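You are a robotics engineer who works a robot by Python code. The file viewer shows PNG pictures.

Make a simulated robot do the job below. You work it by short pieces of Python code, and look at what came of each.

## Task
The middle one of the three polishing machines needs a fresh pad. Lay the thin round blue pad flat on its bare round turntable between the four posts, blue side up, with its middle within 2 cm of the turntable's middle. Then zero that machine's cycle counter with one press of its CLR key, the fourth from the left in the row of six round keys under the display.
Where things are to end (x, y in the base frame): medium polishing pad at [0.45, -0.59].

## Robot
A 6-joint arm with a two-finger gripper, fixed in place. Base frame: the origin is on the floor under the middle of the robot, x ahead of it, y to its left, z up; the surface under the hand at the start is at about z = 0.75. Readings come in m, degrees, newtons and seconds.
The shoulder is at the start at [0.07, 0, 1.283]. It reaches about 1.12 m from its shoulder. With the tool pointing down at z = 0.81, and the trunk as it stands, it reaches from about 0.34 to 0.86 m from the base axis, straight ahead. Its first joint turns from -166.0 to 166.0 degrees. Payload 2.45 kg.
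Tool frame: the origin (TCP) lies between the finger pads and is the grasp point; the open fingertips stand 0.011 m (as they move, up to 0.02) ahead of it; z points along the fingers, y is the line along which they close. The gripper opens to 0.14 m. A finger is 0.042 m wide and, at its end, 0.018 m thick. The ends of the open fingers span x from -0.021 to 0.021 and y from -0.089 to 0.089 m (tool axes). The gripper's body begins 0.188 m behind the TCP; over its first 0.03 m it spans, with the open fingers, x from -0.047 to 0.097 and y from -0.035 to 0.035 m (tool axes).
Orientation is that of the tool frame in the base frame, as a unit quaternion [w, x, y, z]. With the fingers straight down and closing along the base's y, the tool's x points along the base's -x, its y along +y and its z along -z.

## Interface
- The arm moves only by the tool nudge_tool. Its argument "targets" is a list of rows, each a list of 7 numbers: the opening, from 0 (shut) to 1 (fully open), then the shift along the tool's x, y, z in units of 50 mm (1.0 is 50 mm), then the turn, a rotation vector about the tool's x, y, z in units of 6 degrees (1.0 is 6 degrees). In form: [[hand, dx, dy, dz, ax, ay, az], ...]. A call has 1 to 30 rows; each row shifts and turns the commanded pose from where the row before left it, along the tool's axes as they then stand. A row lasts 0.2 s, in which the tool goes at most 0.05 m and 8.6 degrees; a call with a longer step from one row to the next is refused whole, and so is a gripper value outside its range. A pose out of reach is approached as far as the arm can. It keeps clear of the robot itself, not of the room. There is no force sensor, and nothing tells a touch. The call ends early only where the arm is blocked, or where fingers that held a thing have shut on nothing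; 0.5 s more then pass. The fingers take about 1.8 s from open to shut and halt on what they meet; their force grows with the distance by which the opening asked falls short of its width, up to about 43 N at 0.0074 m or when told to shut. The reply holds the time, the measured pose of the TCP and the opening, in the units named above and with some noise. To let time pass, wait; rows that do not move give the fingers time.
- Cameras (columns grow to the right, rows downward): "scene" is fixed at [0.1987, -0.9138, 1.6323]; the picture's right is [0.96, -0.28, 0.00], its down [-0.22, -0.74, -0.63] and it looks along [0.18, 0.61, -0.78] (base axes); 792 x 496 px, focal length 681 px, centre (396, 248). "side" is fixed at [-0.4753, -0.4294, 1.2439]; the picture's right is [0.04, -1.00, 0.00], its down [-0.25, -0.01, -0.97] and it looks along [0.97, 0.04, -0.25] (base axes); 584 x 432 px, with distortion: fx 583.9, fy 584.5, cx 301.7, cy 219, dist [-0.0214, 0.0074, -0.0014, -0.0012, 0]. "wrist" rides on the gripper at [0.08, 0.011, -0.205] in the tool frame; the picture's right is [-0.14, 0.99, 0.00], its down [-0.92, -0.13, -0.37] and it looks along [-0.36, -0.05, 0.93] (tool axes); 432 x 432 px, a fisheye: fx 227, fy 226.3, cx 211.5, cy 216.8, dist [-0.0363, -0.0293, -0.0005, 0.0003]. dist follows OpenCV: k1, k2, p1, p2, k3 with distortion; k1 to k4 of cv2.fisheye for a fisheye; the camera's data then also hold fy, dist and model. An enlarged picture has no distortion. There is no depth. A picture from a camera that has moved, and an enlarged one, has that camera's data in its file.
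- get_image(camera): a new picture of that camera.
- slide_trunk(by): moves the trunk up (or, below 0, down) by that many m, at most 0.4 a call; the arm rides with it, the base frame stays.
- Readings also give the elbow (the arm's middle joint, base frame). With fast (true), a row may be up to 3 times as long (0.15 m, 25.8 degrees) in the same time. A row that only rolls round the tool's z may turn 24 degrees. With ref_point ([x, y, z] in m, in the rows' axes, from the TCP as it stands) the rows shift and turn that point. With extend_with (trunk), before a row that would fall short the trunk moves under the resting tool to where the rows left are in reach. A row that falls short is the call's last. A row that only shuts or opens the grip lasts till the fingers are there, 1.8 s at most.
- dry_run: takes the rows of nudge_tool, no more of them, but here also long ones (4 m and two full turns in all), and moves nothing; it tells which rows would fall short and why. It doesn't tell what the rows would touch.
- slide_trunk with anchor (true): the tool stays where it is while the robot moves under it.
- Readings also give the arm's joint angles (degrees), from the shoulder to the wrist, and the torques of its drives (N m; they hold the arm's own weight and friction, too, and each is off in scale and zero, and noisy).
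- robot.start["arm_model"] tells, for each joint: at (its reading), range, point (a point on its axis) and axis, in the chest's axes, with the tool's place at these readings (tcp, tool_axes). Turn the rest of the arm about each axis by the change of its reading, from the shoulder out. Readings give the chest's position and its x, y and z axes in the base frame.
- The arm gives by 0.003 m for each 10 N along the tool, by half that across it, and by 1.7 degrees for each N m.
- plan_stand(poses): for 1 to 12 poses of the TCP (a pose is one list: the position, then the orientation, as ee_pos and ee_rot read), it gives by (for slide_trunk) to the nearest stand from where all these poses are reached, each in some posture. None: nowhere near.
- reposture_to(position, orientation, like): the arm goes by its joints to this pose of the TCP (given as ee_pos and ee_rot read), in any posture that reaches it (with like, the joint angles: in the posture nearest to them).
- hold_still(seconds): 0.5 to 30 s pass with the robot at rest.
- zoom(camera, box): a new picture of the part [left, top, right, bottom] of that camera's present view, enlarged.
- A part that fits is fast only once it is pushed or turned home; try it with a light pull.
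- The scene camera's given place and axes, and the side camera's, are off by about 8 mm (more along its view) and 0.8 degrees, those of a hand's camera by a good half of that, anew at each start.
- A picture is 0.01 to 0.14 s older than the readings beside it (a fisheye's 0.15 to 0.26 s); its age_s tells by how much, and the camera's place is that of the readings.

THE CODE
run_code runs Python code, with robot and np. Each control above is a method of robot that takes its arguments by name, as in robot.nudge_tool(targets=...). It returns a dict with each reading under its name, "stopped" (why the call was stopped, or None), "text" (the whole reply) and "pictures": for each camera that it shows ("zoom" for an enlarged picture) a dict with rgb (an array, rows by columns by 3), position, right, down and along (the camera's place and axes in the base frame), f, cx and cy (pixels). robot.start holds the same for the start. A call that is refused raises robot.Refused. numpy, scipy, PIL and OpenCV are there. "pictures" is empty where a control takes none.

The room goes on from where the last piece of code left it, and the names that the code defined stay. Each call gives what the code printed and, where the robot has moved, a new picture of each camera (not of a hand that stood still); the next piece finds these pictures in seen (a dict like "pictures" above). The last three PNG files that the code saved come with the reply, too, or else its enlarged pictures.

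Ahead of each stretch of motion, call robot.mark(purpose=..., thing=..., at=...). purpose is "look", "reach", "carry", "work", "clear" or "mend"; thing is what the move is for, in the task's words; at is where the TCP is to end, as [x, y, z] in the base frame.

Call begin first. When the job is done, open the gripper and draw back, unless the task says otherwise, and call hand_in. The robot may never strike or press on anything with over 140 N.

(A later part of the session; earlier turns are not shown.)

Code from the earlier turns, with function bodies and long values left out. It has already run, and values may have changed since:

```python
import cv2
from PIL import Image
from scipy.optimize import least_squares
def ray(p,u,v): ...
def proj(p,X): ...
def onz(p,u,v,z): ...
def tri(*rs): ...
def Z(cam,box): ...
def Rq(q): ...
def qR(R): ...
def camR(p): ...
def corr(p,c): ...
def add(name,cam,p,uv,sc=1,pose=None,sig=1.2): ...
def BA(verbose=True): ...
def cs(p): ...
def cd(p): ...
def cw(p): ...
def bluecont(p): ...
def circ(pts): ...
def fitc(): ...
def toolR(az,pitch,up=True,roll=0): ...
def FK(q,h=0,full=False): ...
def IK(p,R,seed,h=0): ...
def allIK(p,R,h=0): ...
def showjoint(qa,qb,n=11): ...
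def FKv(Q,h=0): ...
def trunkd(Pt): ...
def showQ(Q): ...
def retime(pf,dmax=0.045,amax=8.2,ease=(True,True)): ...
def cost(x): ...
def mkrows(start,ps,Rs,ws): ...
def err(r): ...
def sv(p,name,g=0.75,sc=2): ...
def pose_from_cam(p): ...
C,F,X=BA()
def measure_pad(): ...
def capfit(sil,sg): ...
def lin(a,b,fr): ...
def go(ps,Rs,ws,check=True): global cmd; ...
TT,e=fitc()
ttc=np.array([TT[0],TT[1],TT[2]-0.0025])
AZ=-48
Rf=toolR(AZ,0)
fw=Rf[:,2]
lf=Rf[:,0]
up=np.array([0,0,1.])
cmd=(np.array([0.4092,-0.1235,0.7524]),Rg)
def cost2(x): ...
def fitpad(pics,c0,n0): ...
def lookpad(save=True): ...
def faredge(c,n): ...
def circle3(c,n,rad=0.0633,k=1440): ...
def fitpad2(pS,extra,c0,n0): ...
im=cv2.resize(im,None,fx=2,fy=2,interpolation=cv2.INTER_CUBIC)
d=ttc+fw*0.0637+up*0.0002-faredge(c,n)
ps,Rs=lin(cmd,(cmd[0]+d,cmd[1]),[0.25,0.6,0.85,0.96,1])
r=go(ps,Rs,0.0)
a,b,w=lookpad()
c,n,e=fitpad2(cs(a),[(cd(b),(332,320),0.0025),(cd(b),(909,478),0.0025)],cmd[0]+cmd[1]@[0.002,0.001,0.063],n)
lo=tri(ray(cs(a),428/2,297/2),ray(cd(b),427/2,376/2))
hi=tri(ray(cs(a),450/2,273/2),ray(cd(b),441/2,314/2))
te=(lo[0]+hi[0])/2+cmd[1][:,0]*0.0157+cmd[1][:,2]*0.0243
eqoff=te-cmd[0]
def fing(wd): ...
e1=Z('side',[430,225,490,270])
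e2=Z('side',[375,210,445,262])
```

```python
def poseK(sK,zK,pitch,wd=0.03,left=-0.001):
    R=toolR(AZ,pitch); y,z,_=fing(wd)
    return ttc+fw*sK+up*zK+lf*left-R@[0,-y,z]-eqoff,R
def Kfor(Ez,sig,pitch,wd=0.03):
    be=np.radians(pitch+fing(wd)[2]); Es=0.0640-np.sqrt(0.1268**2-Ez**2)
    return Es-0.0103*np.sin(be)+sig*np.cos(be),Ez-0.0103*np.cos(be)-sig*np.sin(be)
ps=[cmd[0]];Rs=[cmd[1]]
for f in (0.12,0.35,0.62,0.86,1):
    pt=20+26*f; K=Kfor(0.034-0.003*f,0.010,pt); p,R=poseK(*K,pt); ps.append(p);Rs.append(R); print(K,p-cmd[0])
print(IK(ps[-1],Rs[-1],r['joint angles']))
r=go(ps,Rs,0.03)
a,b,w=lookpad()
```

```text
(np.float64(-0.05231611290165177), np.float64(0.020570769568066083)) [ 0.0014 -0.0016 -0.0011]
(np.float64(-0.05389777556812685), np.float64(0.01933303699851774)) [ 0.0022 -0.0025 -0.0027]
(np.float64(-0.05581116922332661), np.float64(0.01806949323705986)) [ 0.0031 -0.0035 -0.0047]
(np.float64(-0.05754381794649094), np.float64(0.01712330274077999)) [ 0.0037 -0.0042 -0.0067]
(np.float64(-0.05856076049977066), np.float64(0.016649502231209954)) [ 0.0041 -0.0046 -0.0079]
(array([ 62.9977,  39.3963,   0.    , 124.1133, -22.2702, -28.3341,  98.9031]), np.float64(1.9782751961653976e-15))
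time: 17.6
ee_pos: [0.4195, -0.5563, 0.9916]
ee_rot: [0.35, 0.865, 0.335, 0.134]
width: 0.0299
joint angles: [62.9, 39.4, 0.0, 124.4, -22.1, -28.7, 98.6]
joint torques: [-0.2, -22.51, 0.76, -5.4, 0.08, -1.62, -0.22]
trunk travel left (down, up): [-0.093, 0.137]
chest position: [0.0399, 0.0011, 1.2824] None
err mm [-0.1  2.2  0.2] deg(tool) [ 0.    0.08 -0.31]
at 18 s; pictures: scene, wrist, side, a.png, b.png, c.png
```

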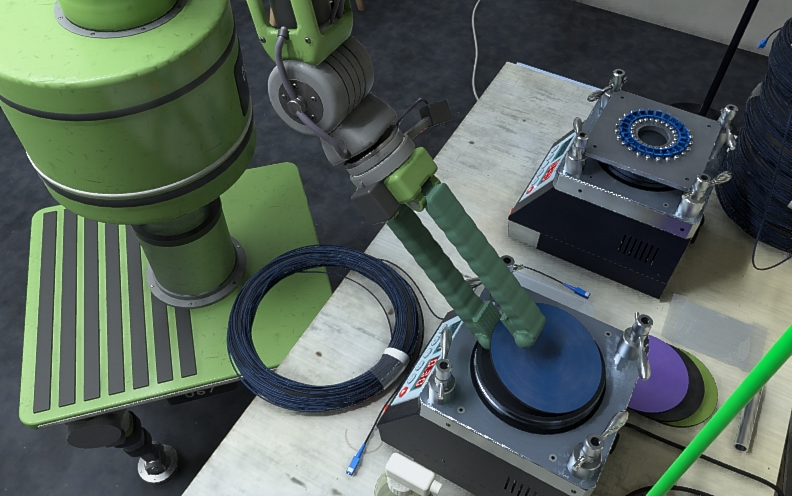

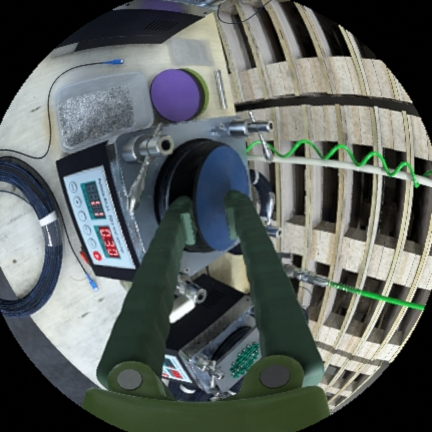

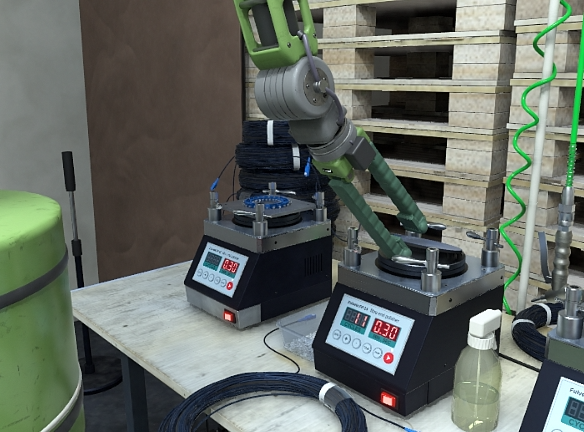

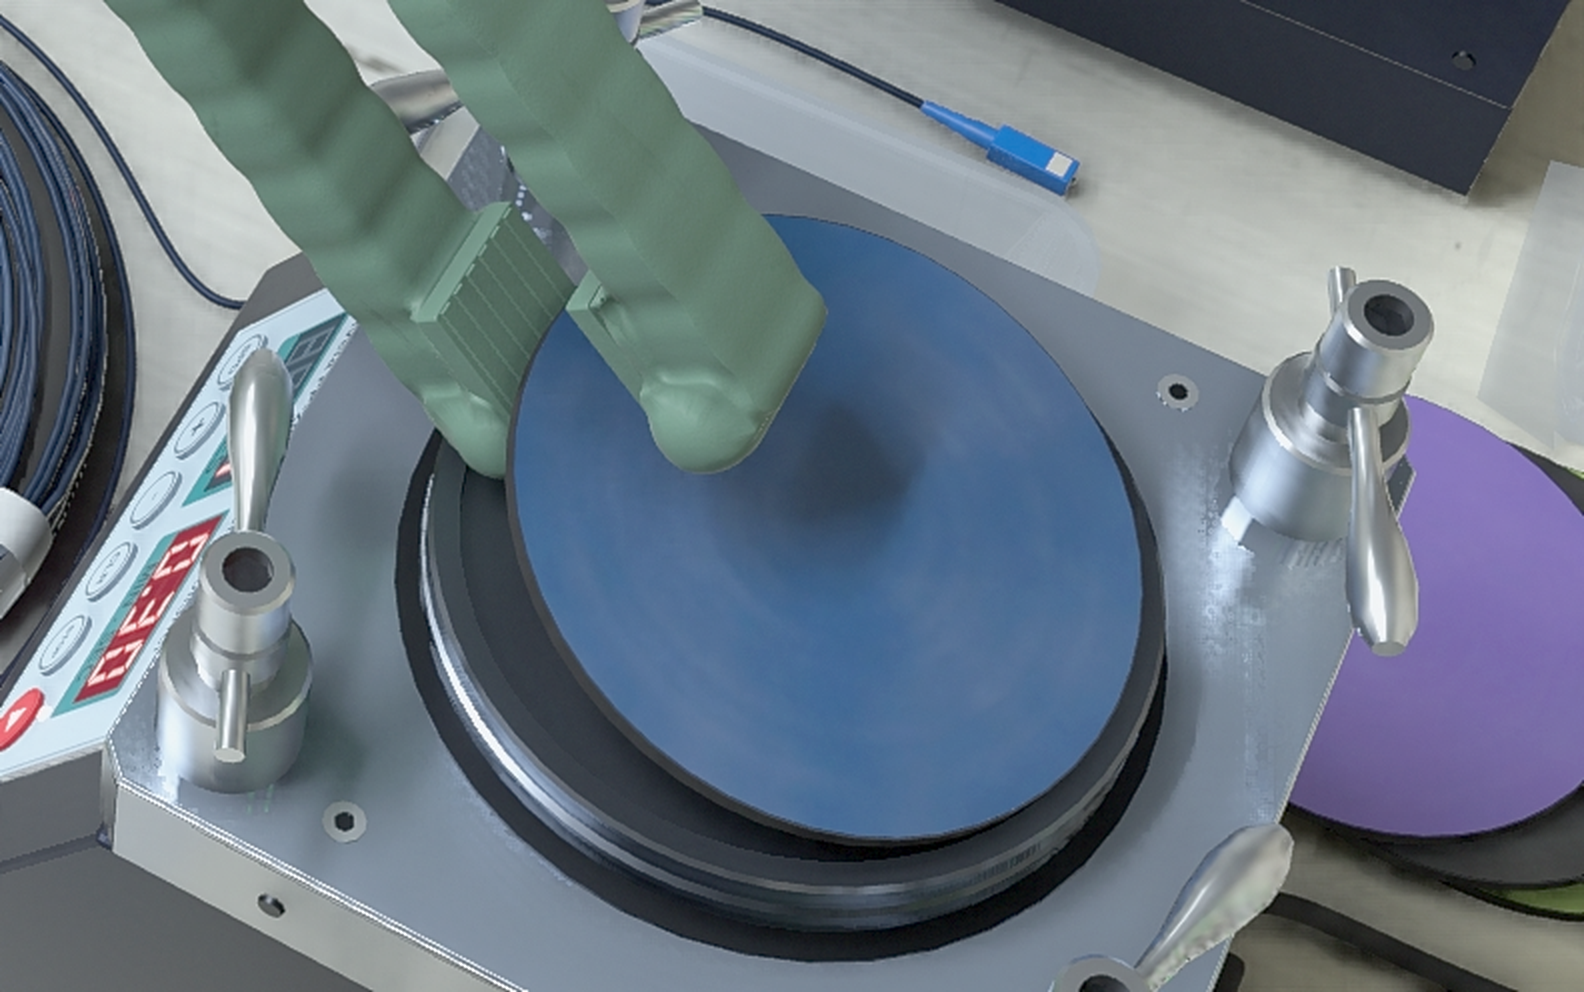

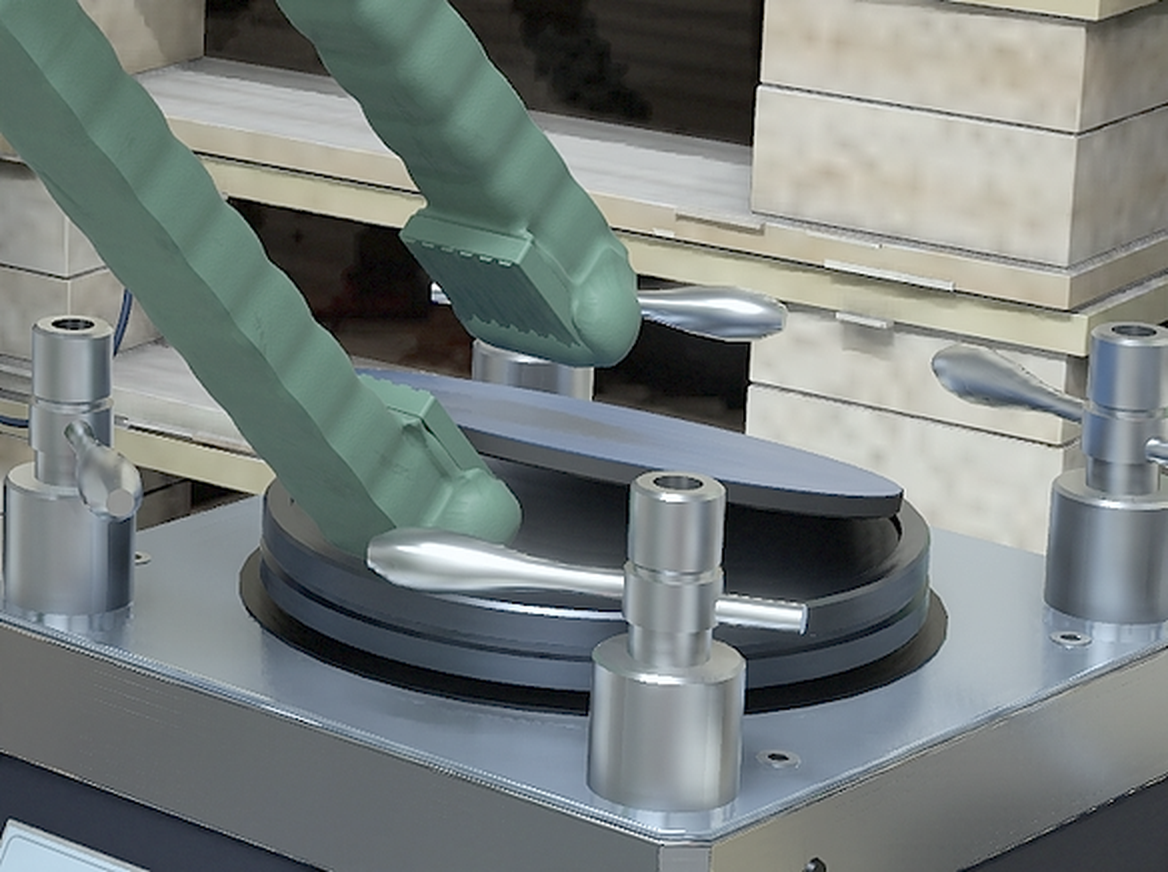

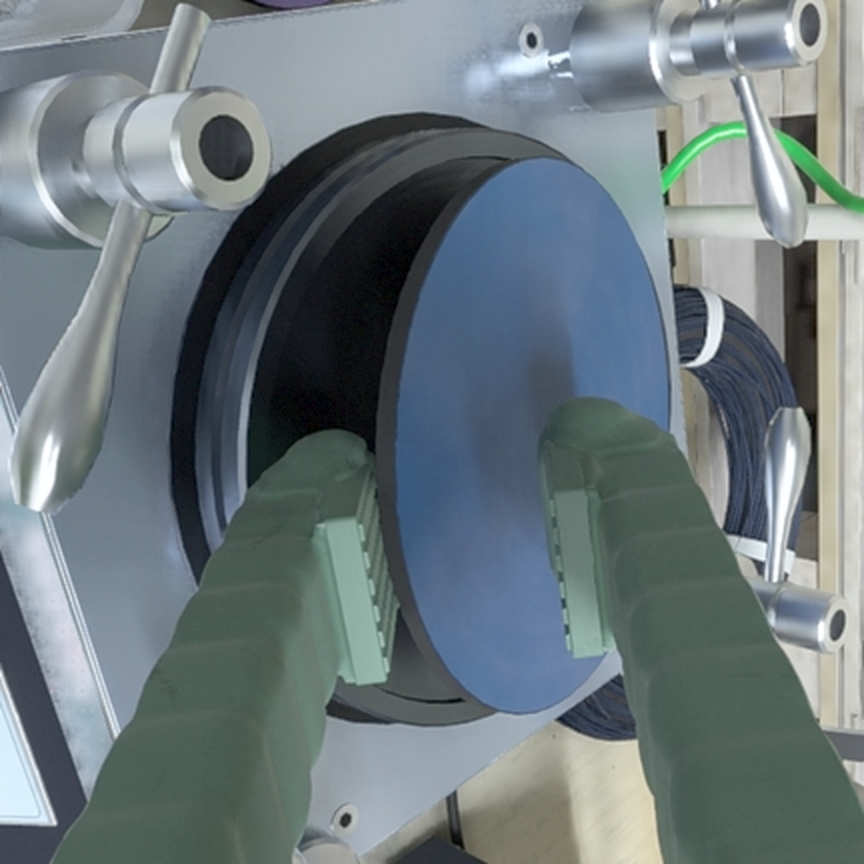

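```python
n0=up*np.cos(np.radians(14))+fw*np.sin(np.radians(14))
c,n,e=fitpad2(cs(a),[(cd(b),(902,503),0.0025),(cd(b),(600,457),0),(cd(b),(700,424),0)],ttc+fw*0.004+up*0.0205,n0)
print(e,'centre',Rf.T@(c-ttc),'low edge',Rf.T@(faredge(c,n)-ttc),'tilt',np.degrees(np.arccos(n[2])))
PK=[poseK(sK,0.0165,46) for sK in (-0.061,-0.064,-0.067,-0.070,-0.073,-0.076,-0.078)]
robot.mark(purpose='clear',thing='thin round blue pad',at=[float(v) for v in PK[-1][0]])
r=go([p for p,R in PK],[R for p,R in PK],0.03)
a,b,w=lookpad()
```

```text
(np.float64(0.00026777046894252513), np.float64(0.6690140845070423)) centre [0.0007 0.0197 0.0042] low edge [-0.0012 -0.0004  0.0645] tilt 13.896065107997607
time: 19.4
ee_pos: [0.407, -0.5438, 0.9923]
ee_rot: [0.352, 0.864, 0.333, 0.136]
width: 0.0299
joint angles: [63.7, 38.4, 0.0, 127.7, -21.7, -31.1, 97.2]
joint torques: [-0.03, -22.35, 0.93, -4.51, 0.03, -1.28, -0.16]
trunk travel left (down, up): [-0.093, 0.137]
chest position: [0.0401, 0.001, 1.2824] None
err mm [0.4 0.2 1. ] deg(tool) [-0.35  0.14 -0.1 ]
at 19 s; pictures: scene, wrist, side, a.png, b.png, c.png
```

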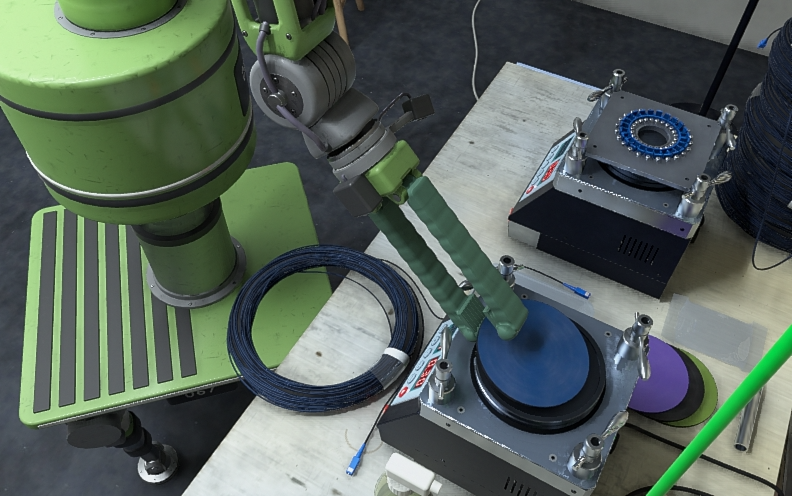

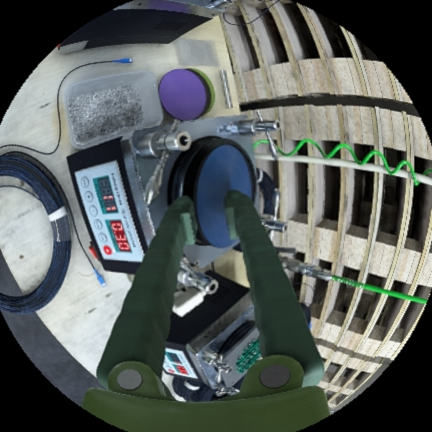

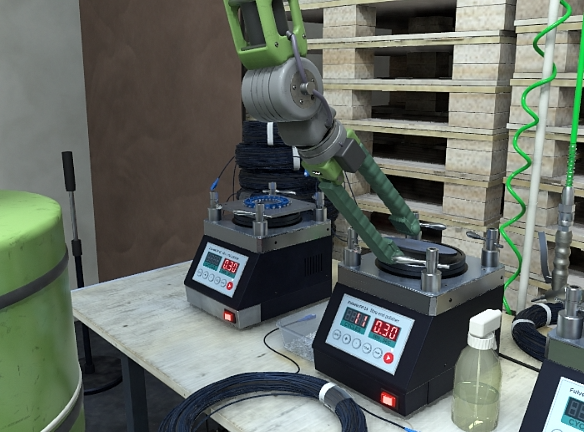

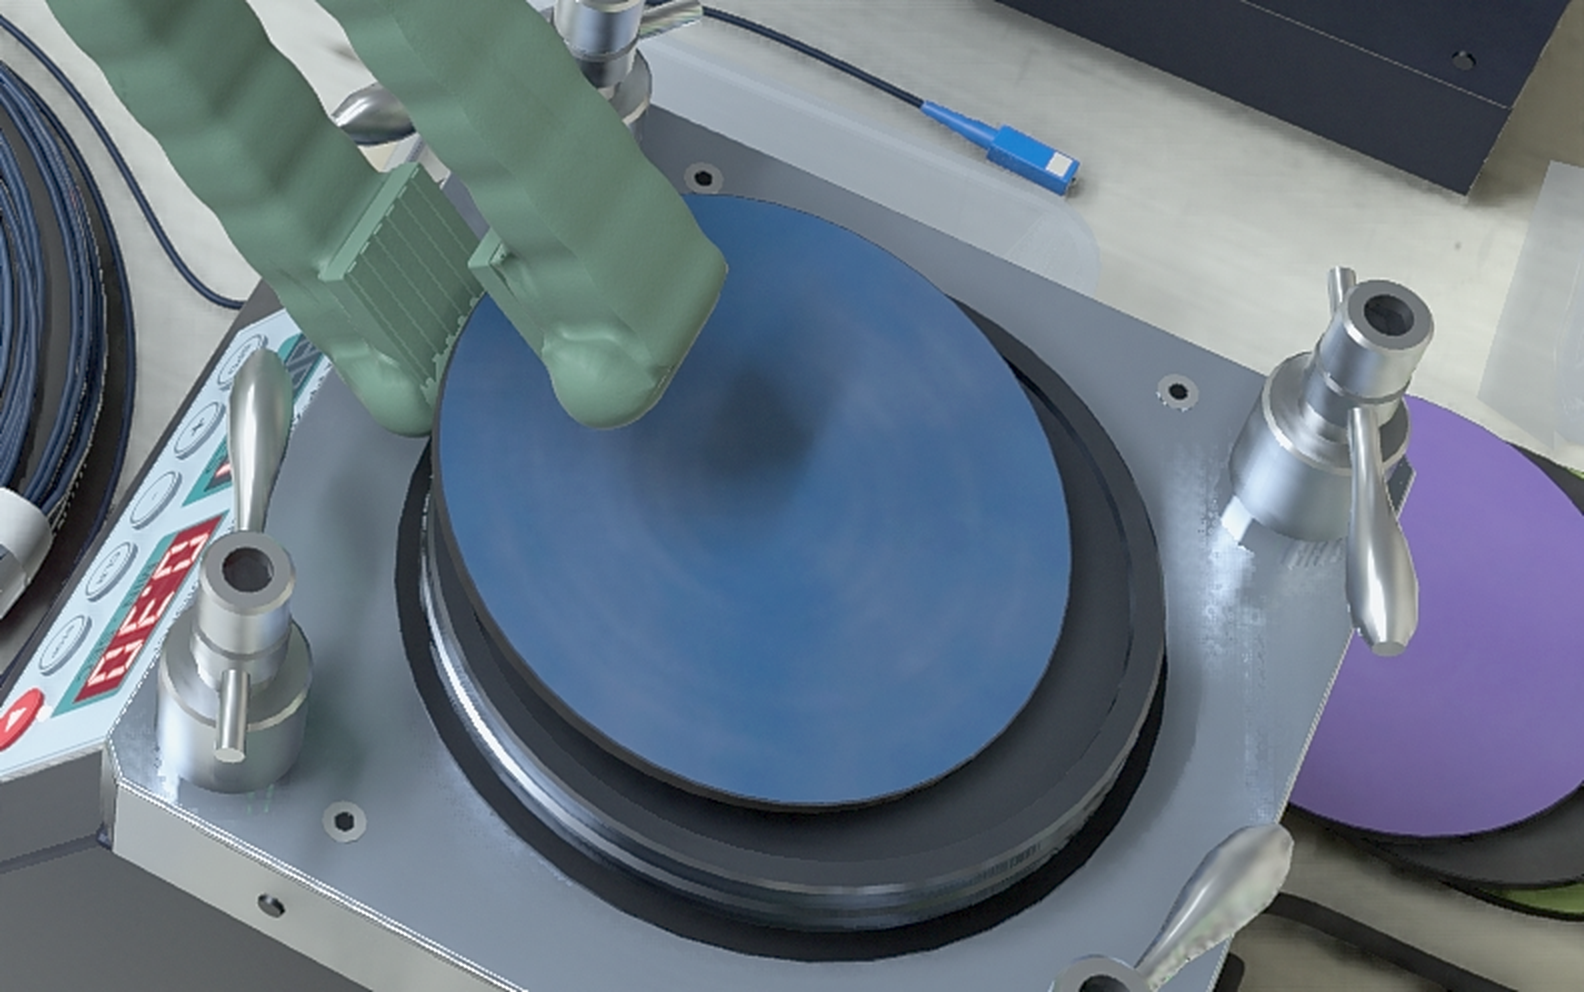

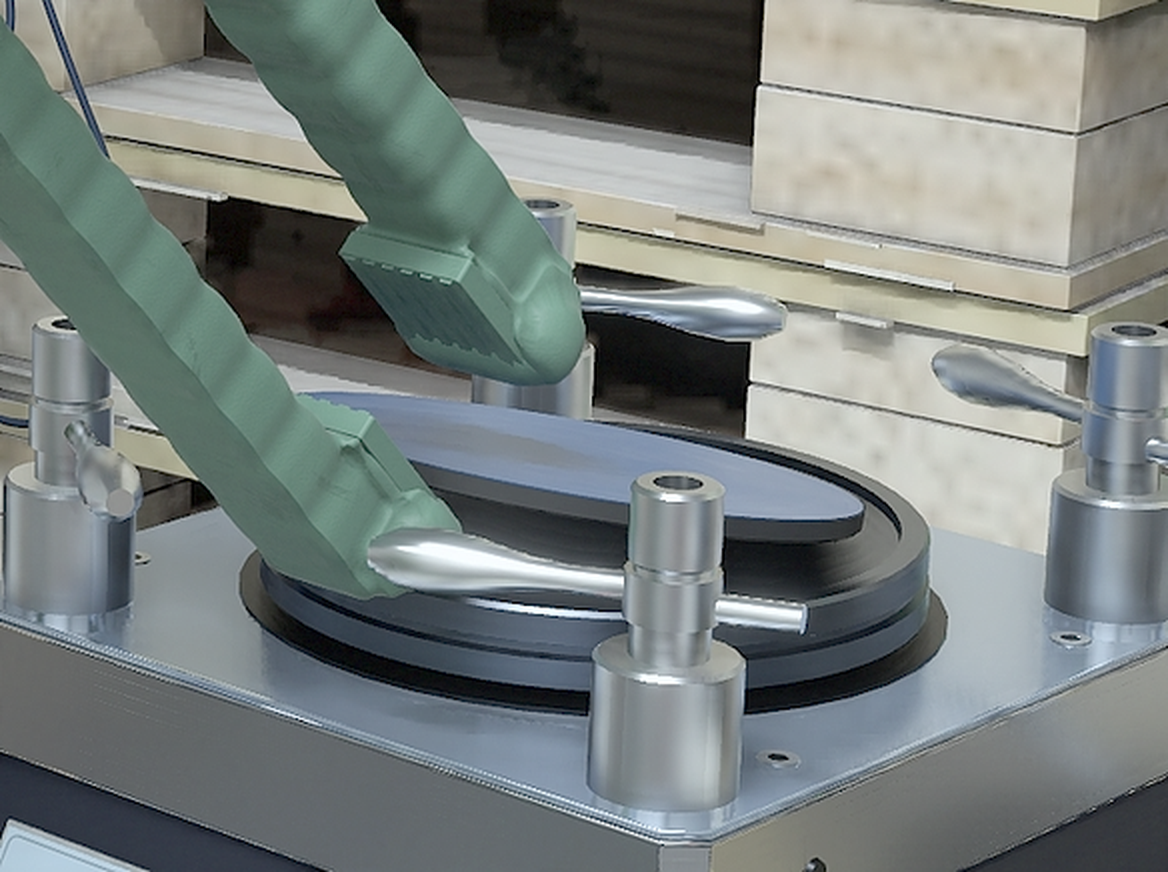

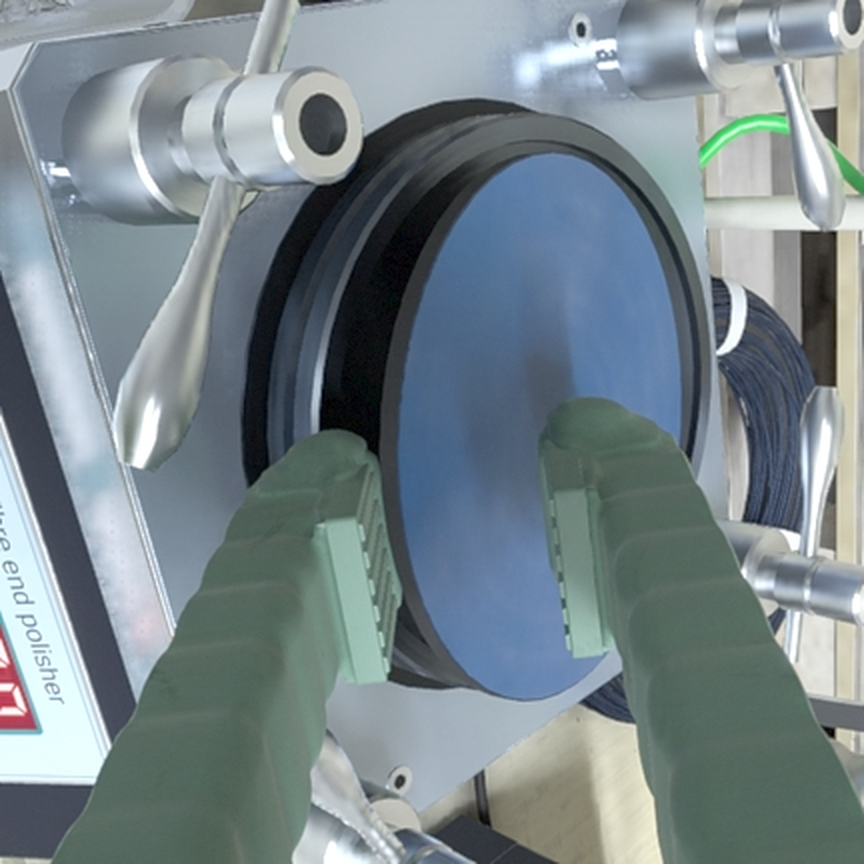

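```python
n0=up*np.cos(np.radians(12.5))+fw*np.sin(np.radians(12.5))
c,n,e=fitpad2(cs(a),[(cd(b),(864,518),0.0025),(cd(b),(600,498),0),(cd(b),(700,441),0)],ttc-fw*0.011+up*0.019,n0)
fe=faredge(c,n); ne=2*(c-n*0.005)-fe
print(e,'centre',Rf.T@(c-ttc),'low edge',Rf.T@(fe-ttc),'near',Rf.T@(ne-ttc),'tilt',np.degrees(np.arccos(n[2])))
lo=tri(ray(cs(a),341/2,279/2),ray(cd(b),372/2,416/2)); hi=tri(ray(cs(a),468/2,267/2),ray(cd(b),461/2,278/2)); print(lo,hi)
te=(lo[0]+hi[0])/2+cmd[1][:,0]*0.0157+cmd[1][:,2]*0.0243; print(te-cmd[0],eqoff)
K=Rf.T@(te+cmd[1]@[0,-fing(0.03)[0],fing(0.03)[1]]-ttc); print('capsule',K)
dE=Rf.T@(ne-ttc)-K; be=np.radians(42.3); print('sigma',-dE[2]*np.cos(be)+dE[1]*np.sin(be),'normal',dE[2]*np.sin(be)+dE[1]*np.cos(be))
for pt in (50,53,55,57,59):
    print(pt,IK(*poseK(-0.069,0.0185,pt,0.14),r['joint angles'])[0])
```

```text
(np.float64(0.00023070029520089153), np.float64(0.6654676258992805)) centre [-0.0002  0.018  -0.0107] low edge [-0.0017  0.0004  0.0505] near [ 0.0013  0.0257 -0.0738] tilt 11.50454430719931
(array([ 0.3759, -0.534 ,  0.9966]), [0.00026309025771504495, 0.00026309025771511607]) (array([ 0.3922, -0.5527,  1.0211]), [9.27535070718613e-05, 9.275350707172365e-05])
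[ 0.0005 -0.0014  0.0001] [0.0013 0.0001 0.0002]
capsule [-0.0026  0.0164 -0.0775]
sigma 0.0034725096910196373 normal 0.009396769890309756
50 [ 61.358   37.2045   0.     115.4186 -36.1913 -14.5761 114.981 ]
53 [ 60.9516  37.5975   0.     112.6377 -50.1496 -10.1269 129.2866]
55 [ 60.6903  37.9797   0.     110.7007 -67.5006  -7.846  146.8455]
57 [ 60.4364  38.4547   0.     108.6973 -93.9346  -6.7595 173.4704]
59 [ 60.1719  39.0198   0.     106.6247  57.8992   7.3679  21.8271]
at 19 s; pictures: none, as the robot has not moved
```

```python
eqoff=te-cmd[0]
ps=[];Rs=[];ws=[]
n1=11
for i in range(1,n1+1):
    f=i/n1; wd=0.03+0.11*f; p,R=poseK(-0.0775+0.002*f,0.0164+0.001*min(1,3*f),46+8*f,wd,left=-0.0026+0.0008*f); ps.append(p);Rs.append(R);ws.append(wd)
for sK in (-0.072,-0.0695,-0.0682):
    p,R=poseK(sK,0.0168,54,0.14,left=-0.0018); ps.append(p);Rs.append(R);ws.append(0.14)
robot.mark(purpose='mend',thing='thin round blue pad',at=[float(v) for v in ps[-1]])
r=go(ps,Rs,ws)
a,b,w=lookpad()
```

```text
time: 22.5
ee_pos: [0.449, -0.5884, 1.0156]
ee_rot: [0.29, 0.888, 0.341, 0.108]
width: 0.14
joint angles: [60.4, 37.9, 0.0, 112.1, -51.7, -9.0, 131.2]
joint torques: [-0.06, -24.63, 0.63, -7.01, 0.14, -0.91, -0.19]
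trunk travel left (down, up): [-0.093, 0.137]
chest position: [0.04, 0.001, 1.2824] None
err mm [ 0.7  0.8 -0.2] deg(tool) [-0.04 -0.33 -0.12]
at 23 s; pictures: scene, wrist, side, a.png, b.png, c.png
```

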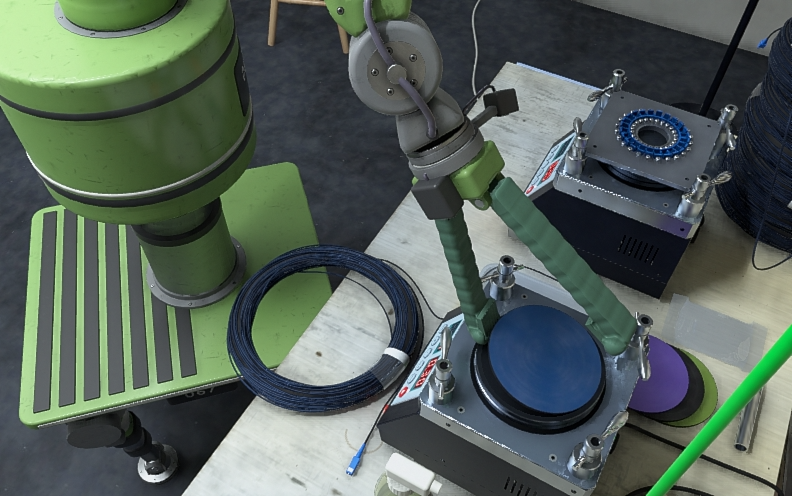

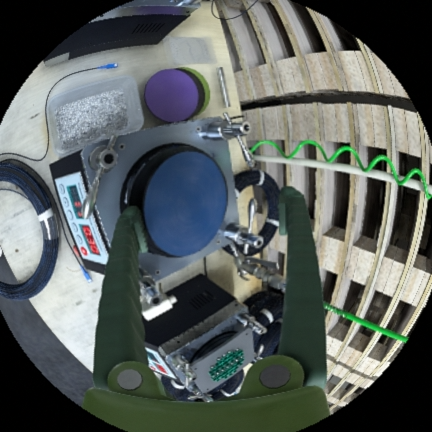

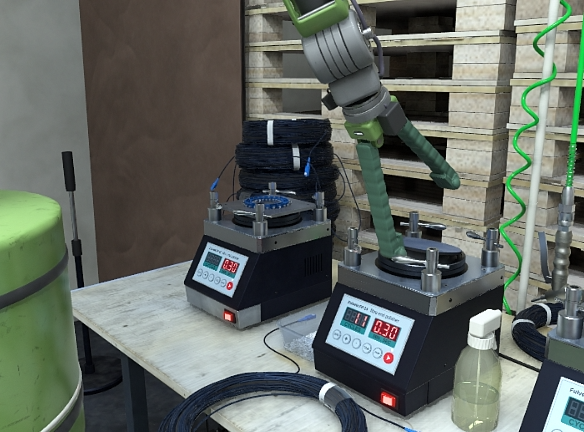

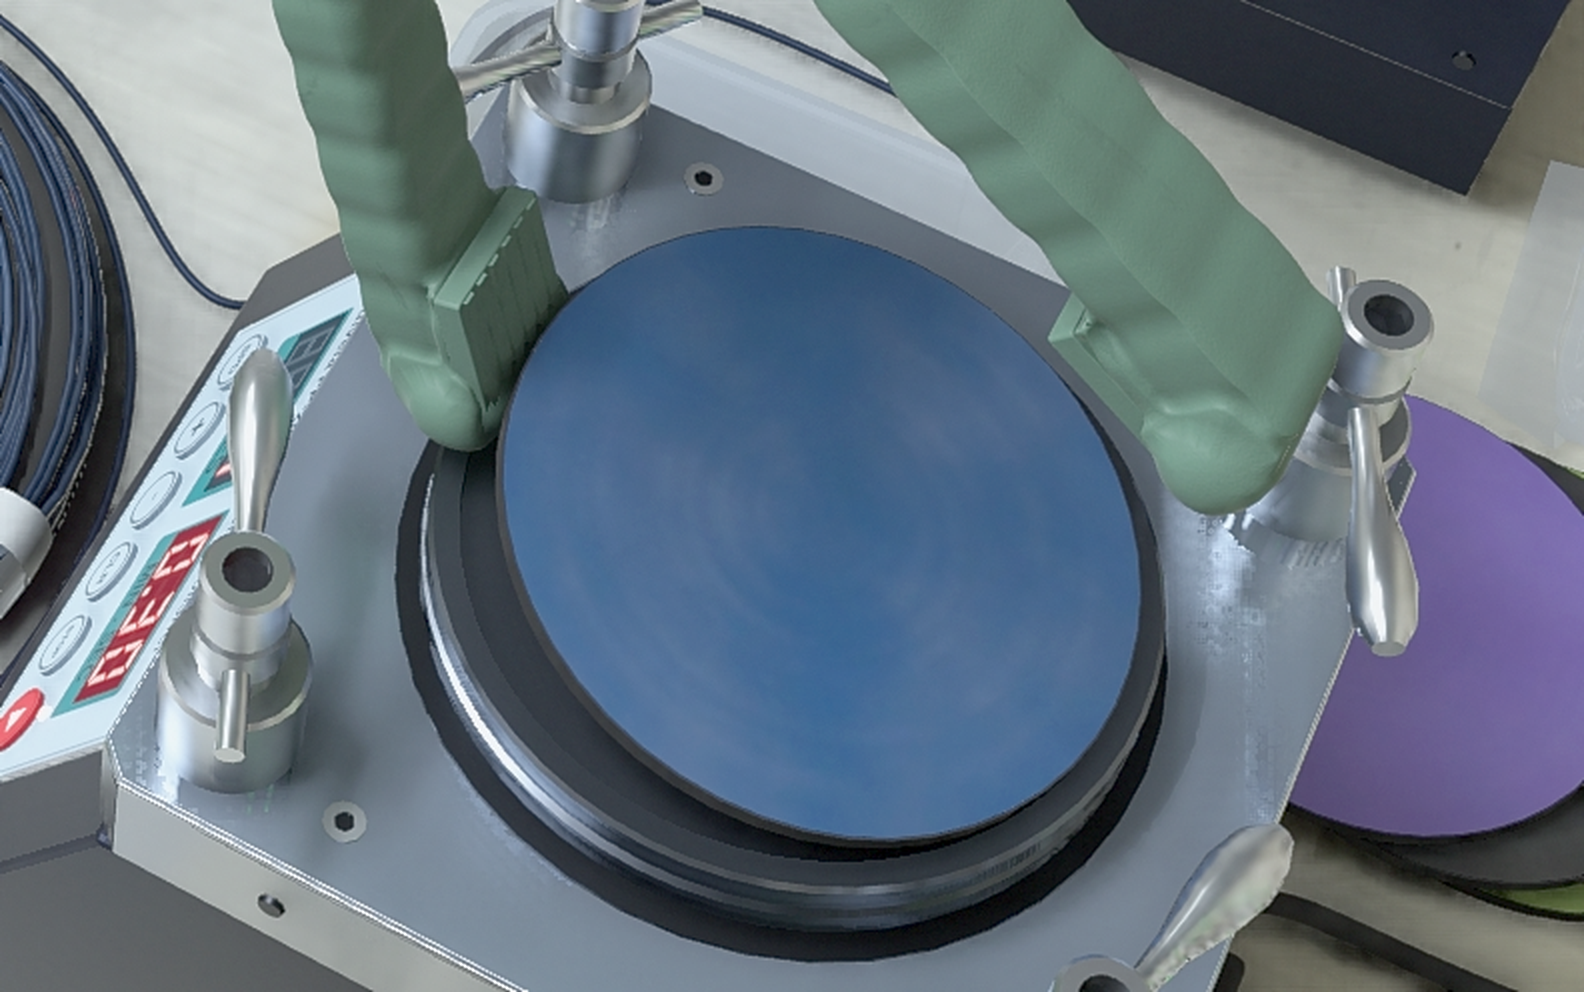

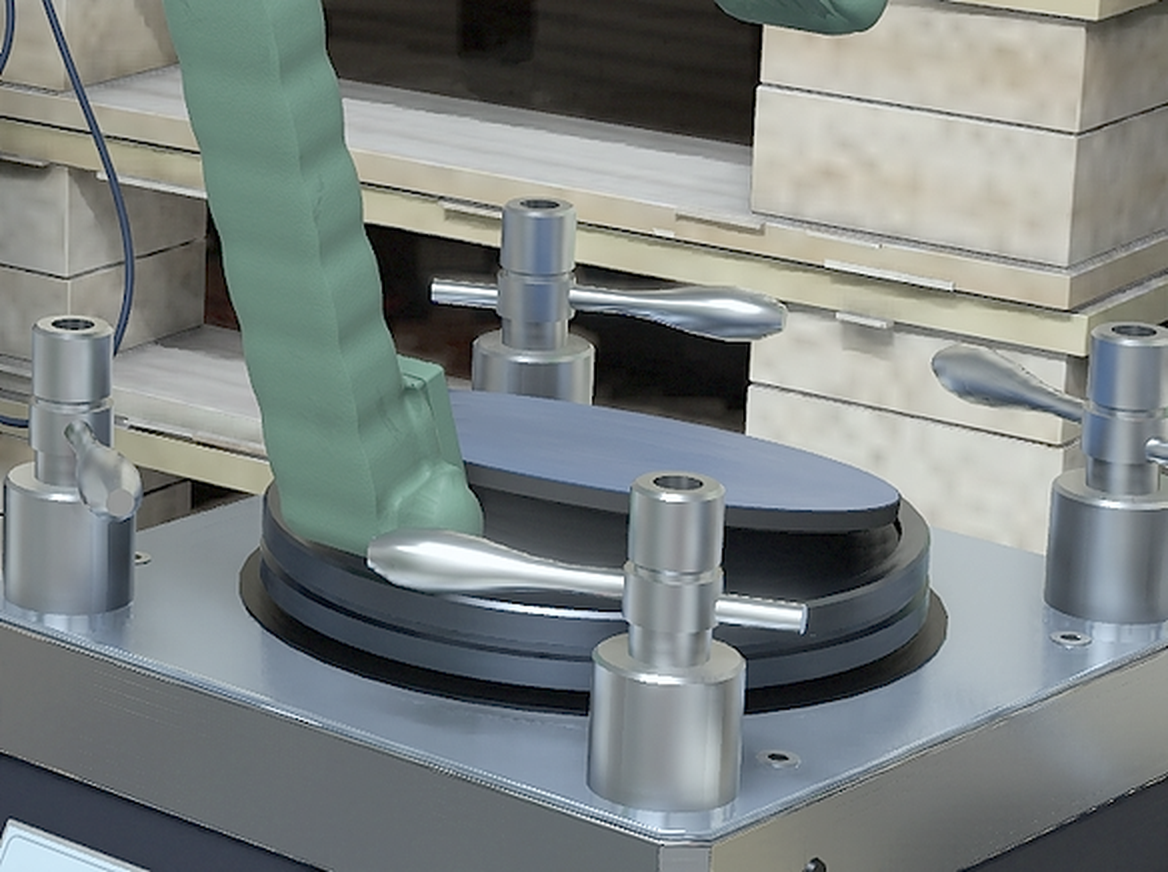

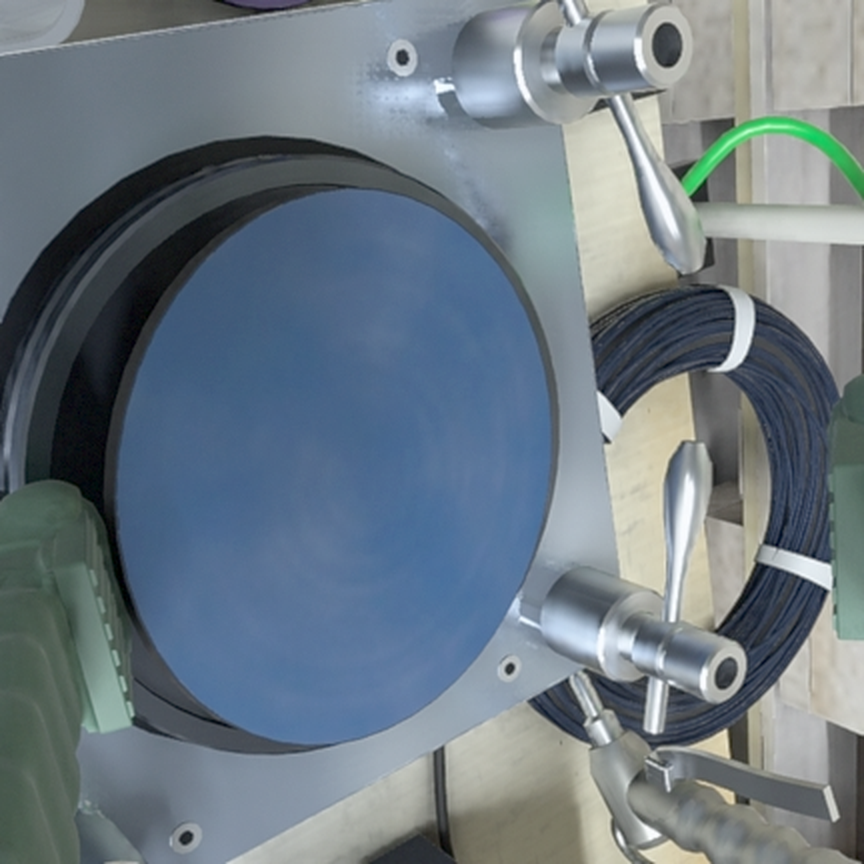

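```python
PK=[poseK(sK,zK,54,0.14,left=-0.0018) for sK,zK in ((-0.070,0.0162),(-0.0725,0.0157),(-0.0755,0.0155),(-0.0785,0.0155))]
robot.mark(purpose='clear',thing='thin round blue pad',at=[float(v) for v in PK[-1][0]])
r=go([p for p,R in PK],[R for p,R in PK],0.14)
a,b,w=lookpad()
```

```text
time: 23.6
ee_pos: [0.4422, -0.581, 1.016]
ee_rot: [0.291, 0.887, 0.341, 0.11]
width: 0.14
joint angles: [60.8, 37.2, 0.0, 114.0, -47.1, -10.0, 126.2]
joint torques: [0.5, -23.83, 1.02, -6.24, -0.08, -0.81, -0.13]
trunk travel left (down, up): [-0.093, 0.137]
chest position: [0.04, 0.0009, 1.2824] None
err mm [0.8 0.6 1.5] deg(tool) [-0.25 -0.16 -0.11]
at 24 s; pictures: scene, wrist, side, a.png, b.png, c.png
```

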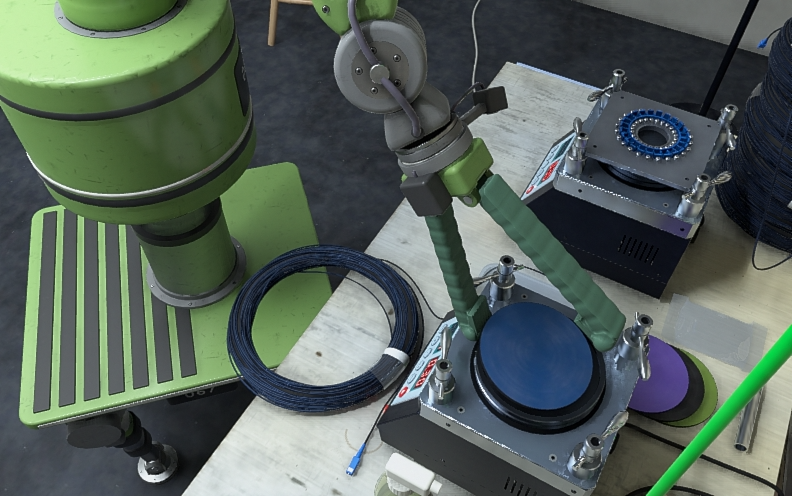

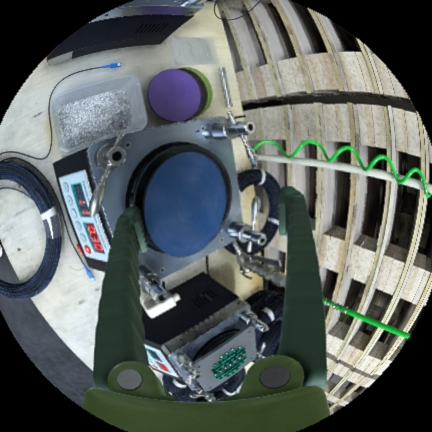

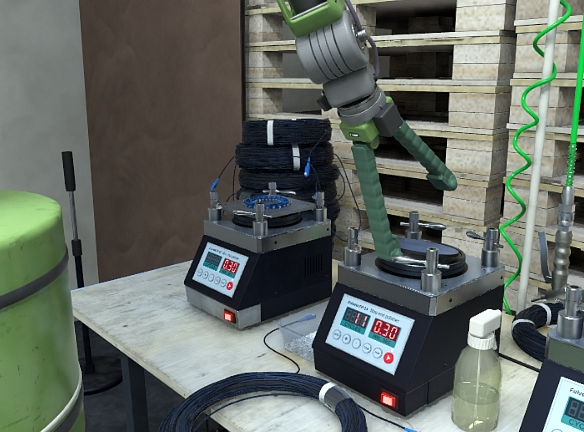

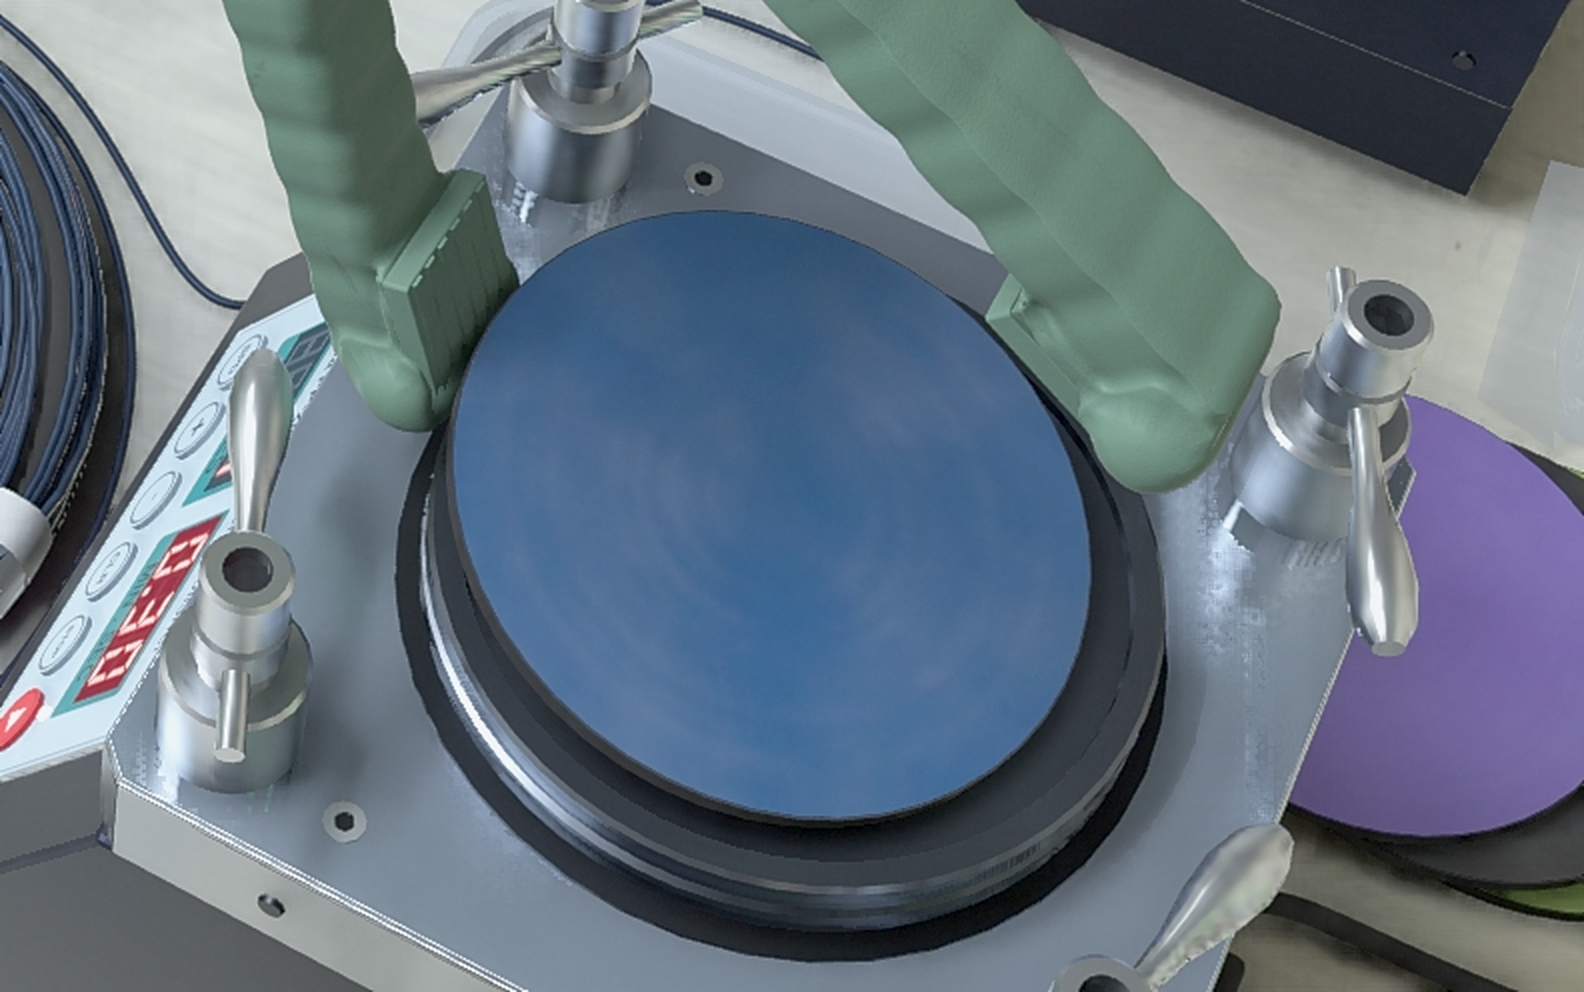

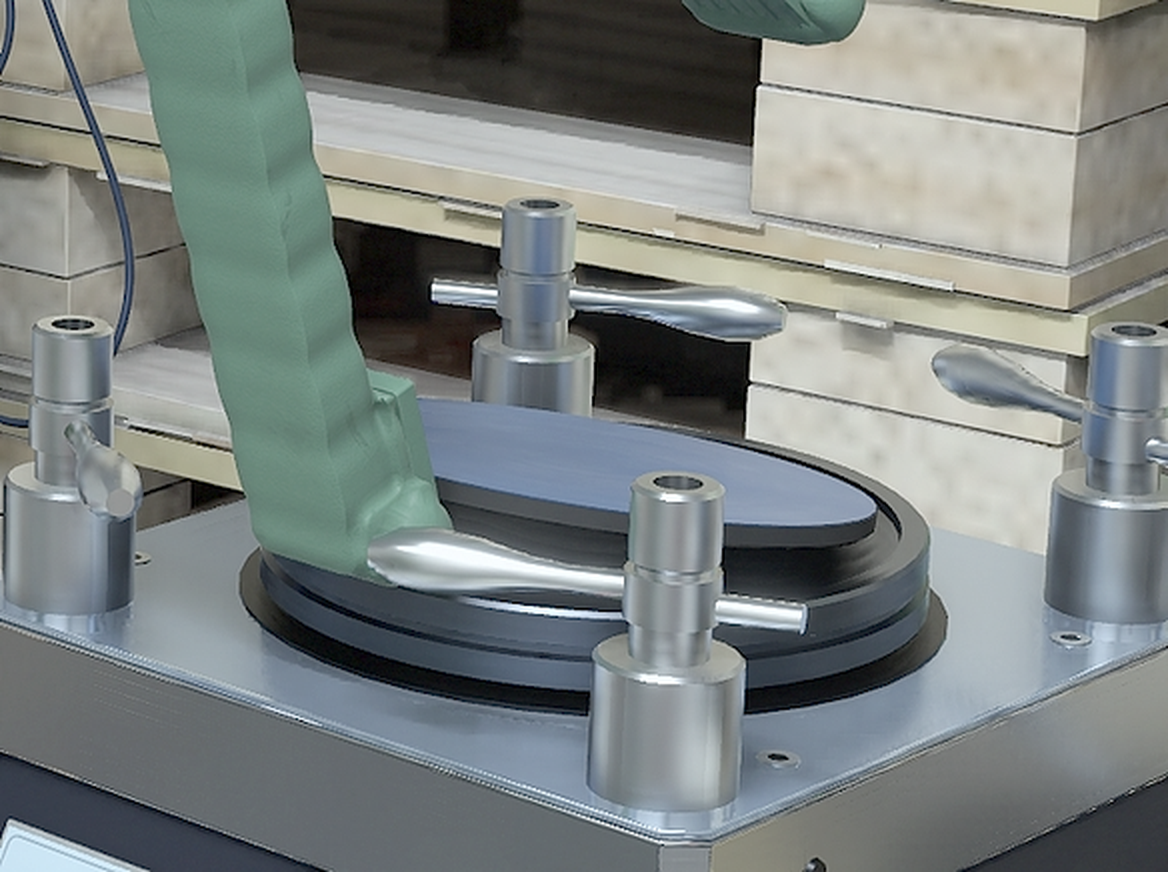

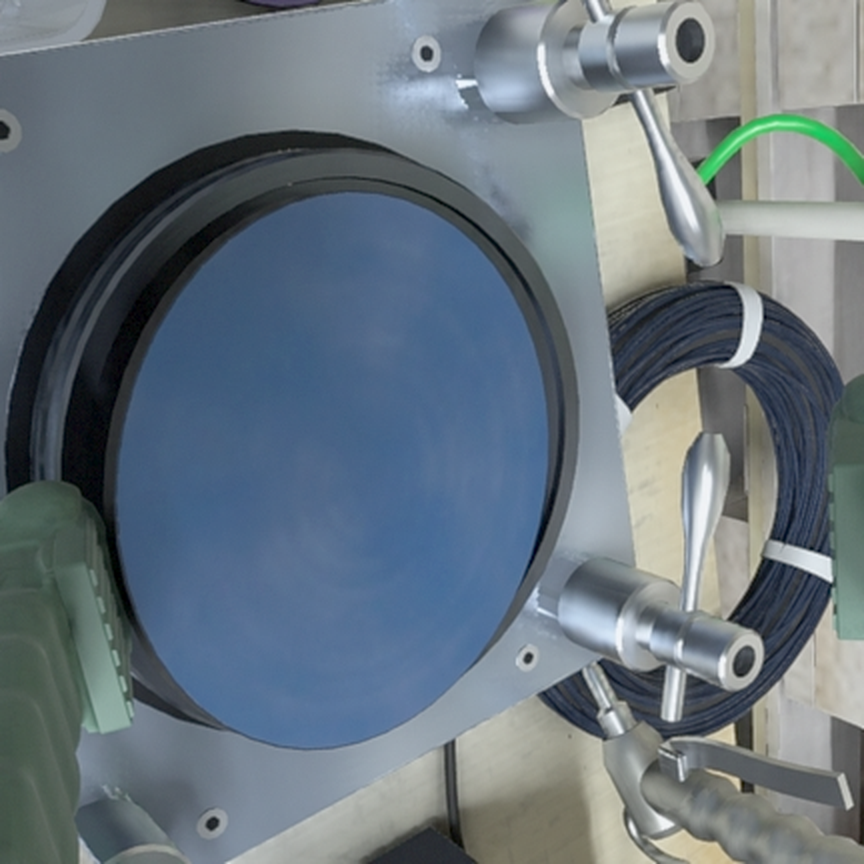

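```python
n0=up*np.cos(np.radians(10))+fw*np.sin(np.radians(10))
c,n,e=fitpad2(cs(a),[(cd(b),(876,518),0.0025),(cd(b),(600,510),0),(cd(b),(700,441),0)],ttc-fw*0.007+up*0.017,n0)
fe=faredge(c,n); ne=2*(c-n*0.005)-fe
print(e,'centre',Rf.T@(c-ttc),'low edge',Rf.T@(fe-ttc),'near',Rf.T@(ne-ttc),'tilt',np.degrees(np.arccos(n[2])))
lo=tri(ray(cs(a),406/2,292/2),ray(cd(b),413/2,383/2)); print(lo)
te=lo[0]-cmd[1]@[-0.016,-0.0632,-0.029]; print(te-cmd[0],eqoff)
K=Rf.T@(te+cmd[1]@[0,-fing(0.14)[0],fing(0.14)[1]]-ttc); print('capsule',K,Rf.T@(ne-ttc)-K)
print('plate',X['sD'][2]-ttc[2])
print('ring',[np.linalg.norm(onz(cd(b),u_/2,v_/2,X['sD'][2]+0.001)[:2]-ttc[:2]).round(4) for u_,v_ in [(240,590),(300,660),(450,704),(850,685),(946,620)]])
e1=Z('wrist',[85,180,175,280]); sv(e1,'a.png',g=0.6); e2=Z('scene',[430,275,520,365]); sv(e2,'b.png',g=0.6)
```

```text
(np.float64(0.00022547143585628803), np.float64(0.7984790874524715)) centre [-0.0002  0.0151 -0.0067] low edge [ 0.0008 -0.0007  0.0549] near [-0.0012  0.0211 -0.0701] tilt 9.858667565092714
(array([ 0.3855, -0.5429,  1.0009]), [5.186176481913264e-05, 5.186176481902985e-05])
[ 0.0016 -0.0013  0.0001] [ 0.0005 -0.0014  0.0001]
capsule [-0.001   0.0155 -0.0778] [-0.0002  0.0056  0.0077]
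plate -0.017958738793387163
ring [np.float64(0.0768), np.float64(0.0818), np.float64(0.0822), np.float64(0.0729), np.float64(0.0752)]
at 24 s; pictures: a.png, b.png
```

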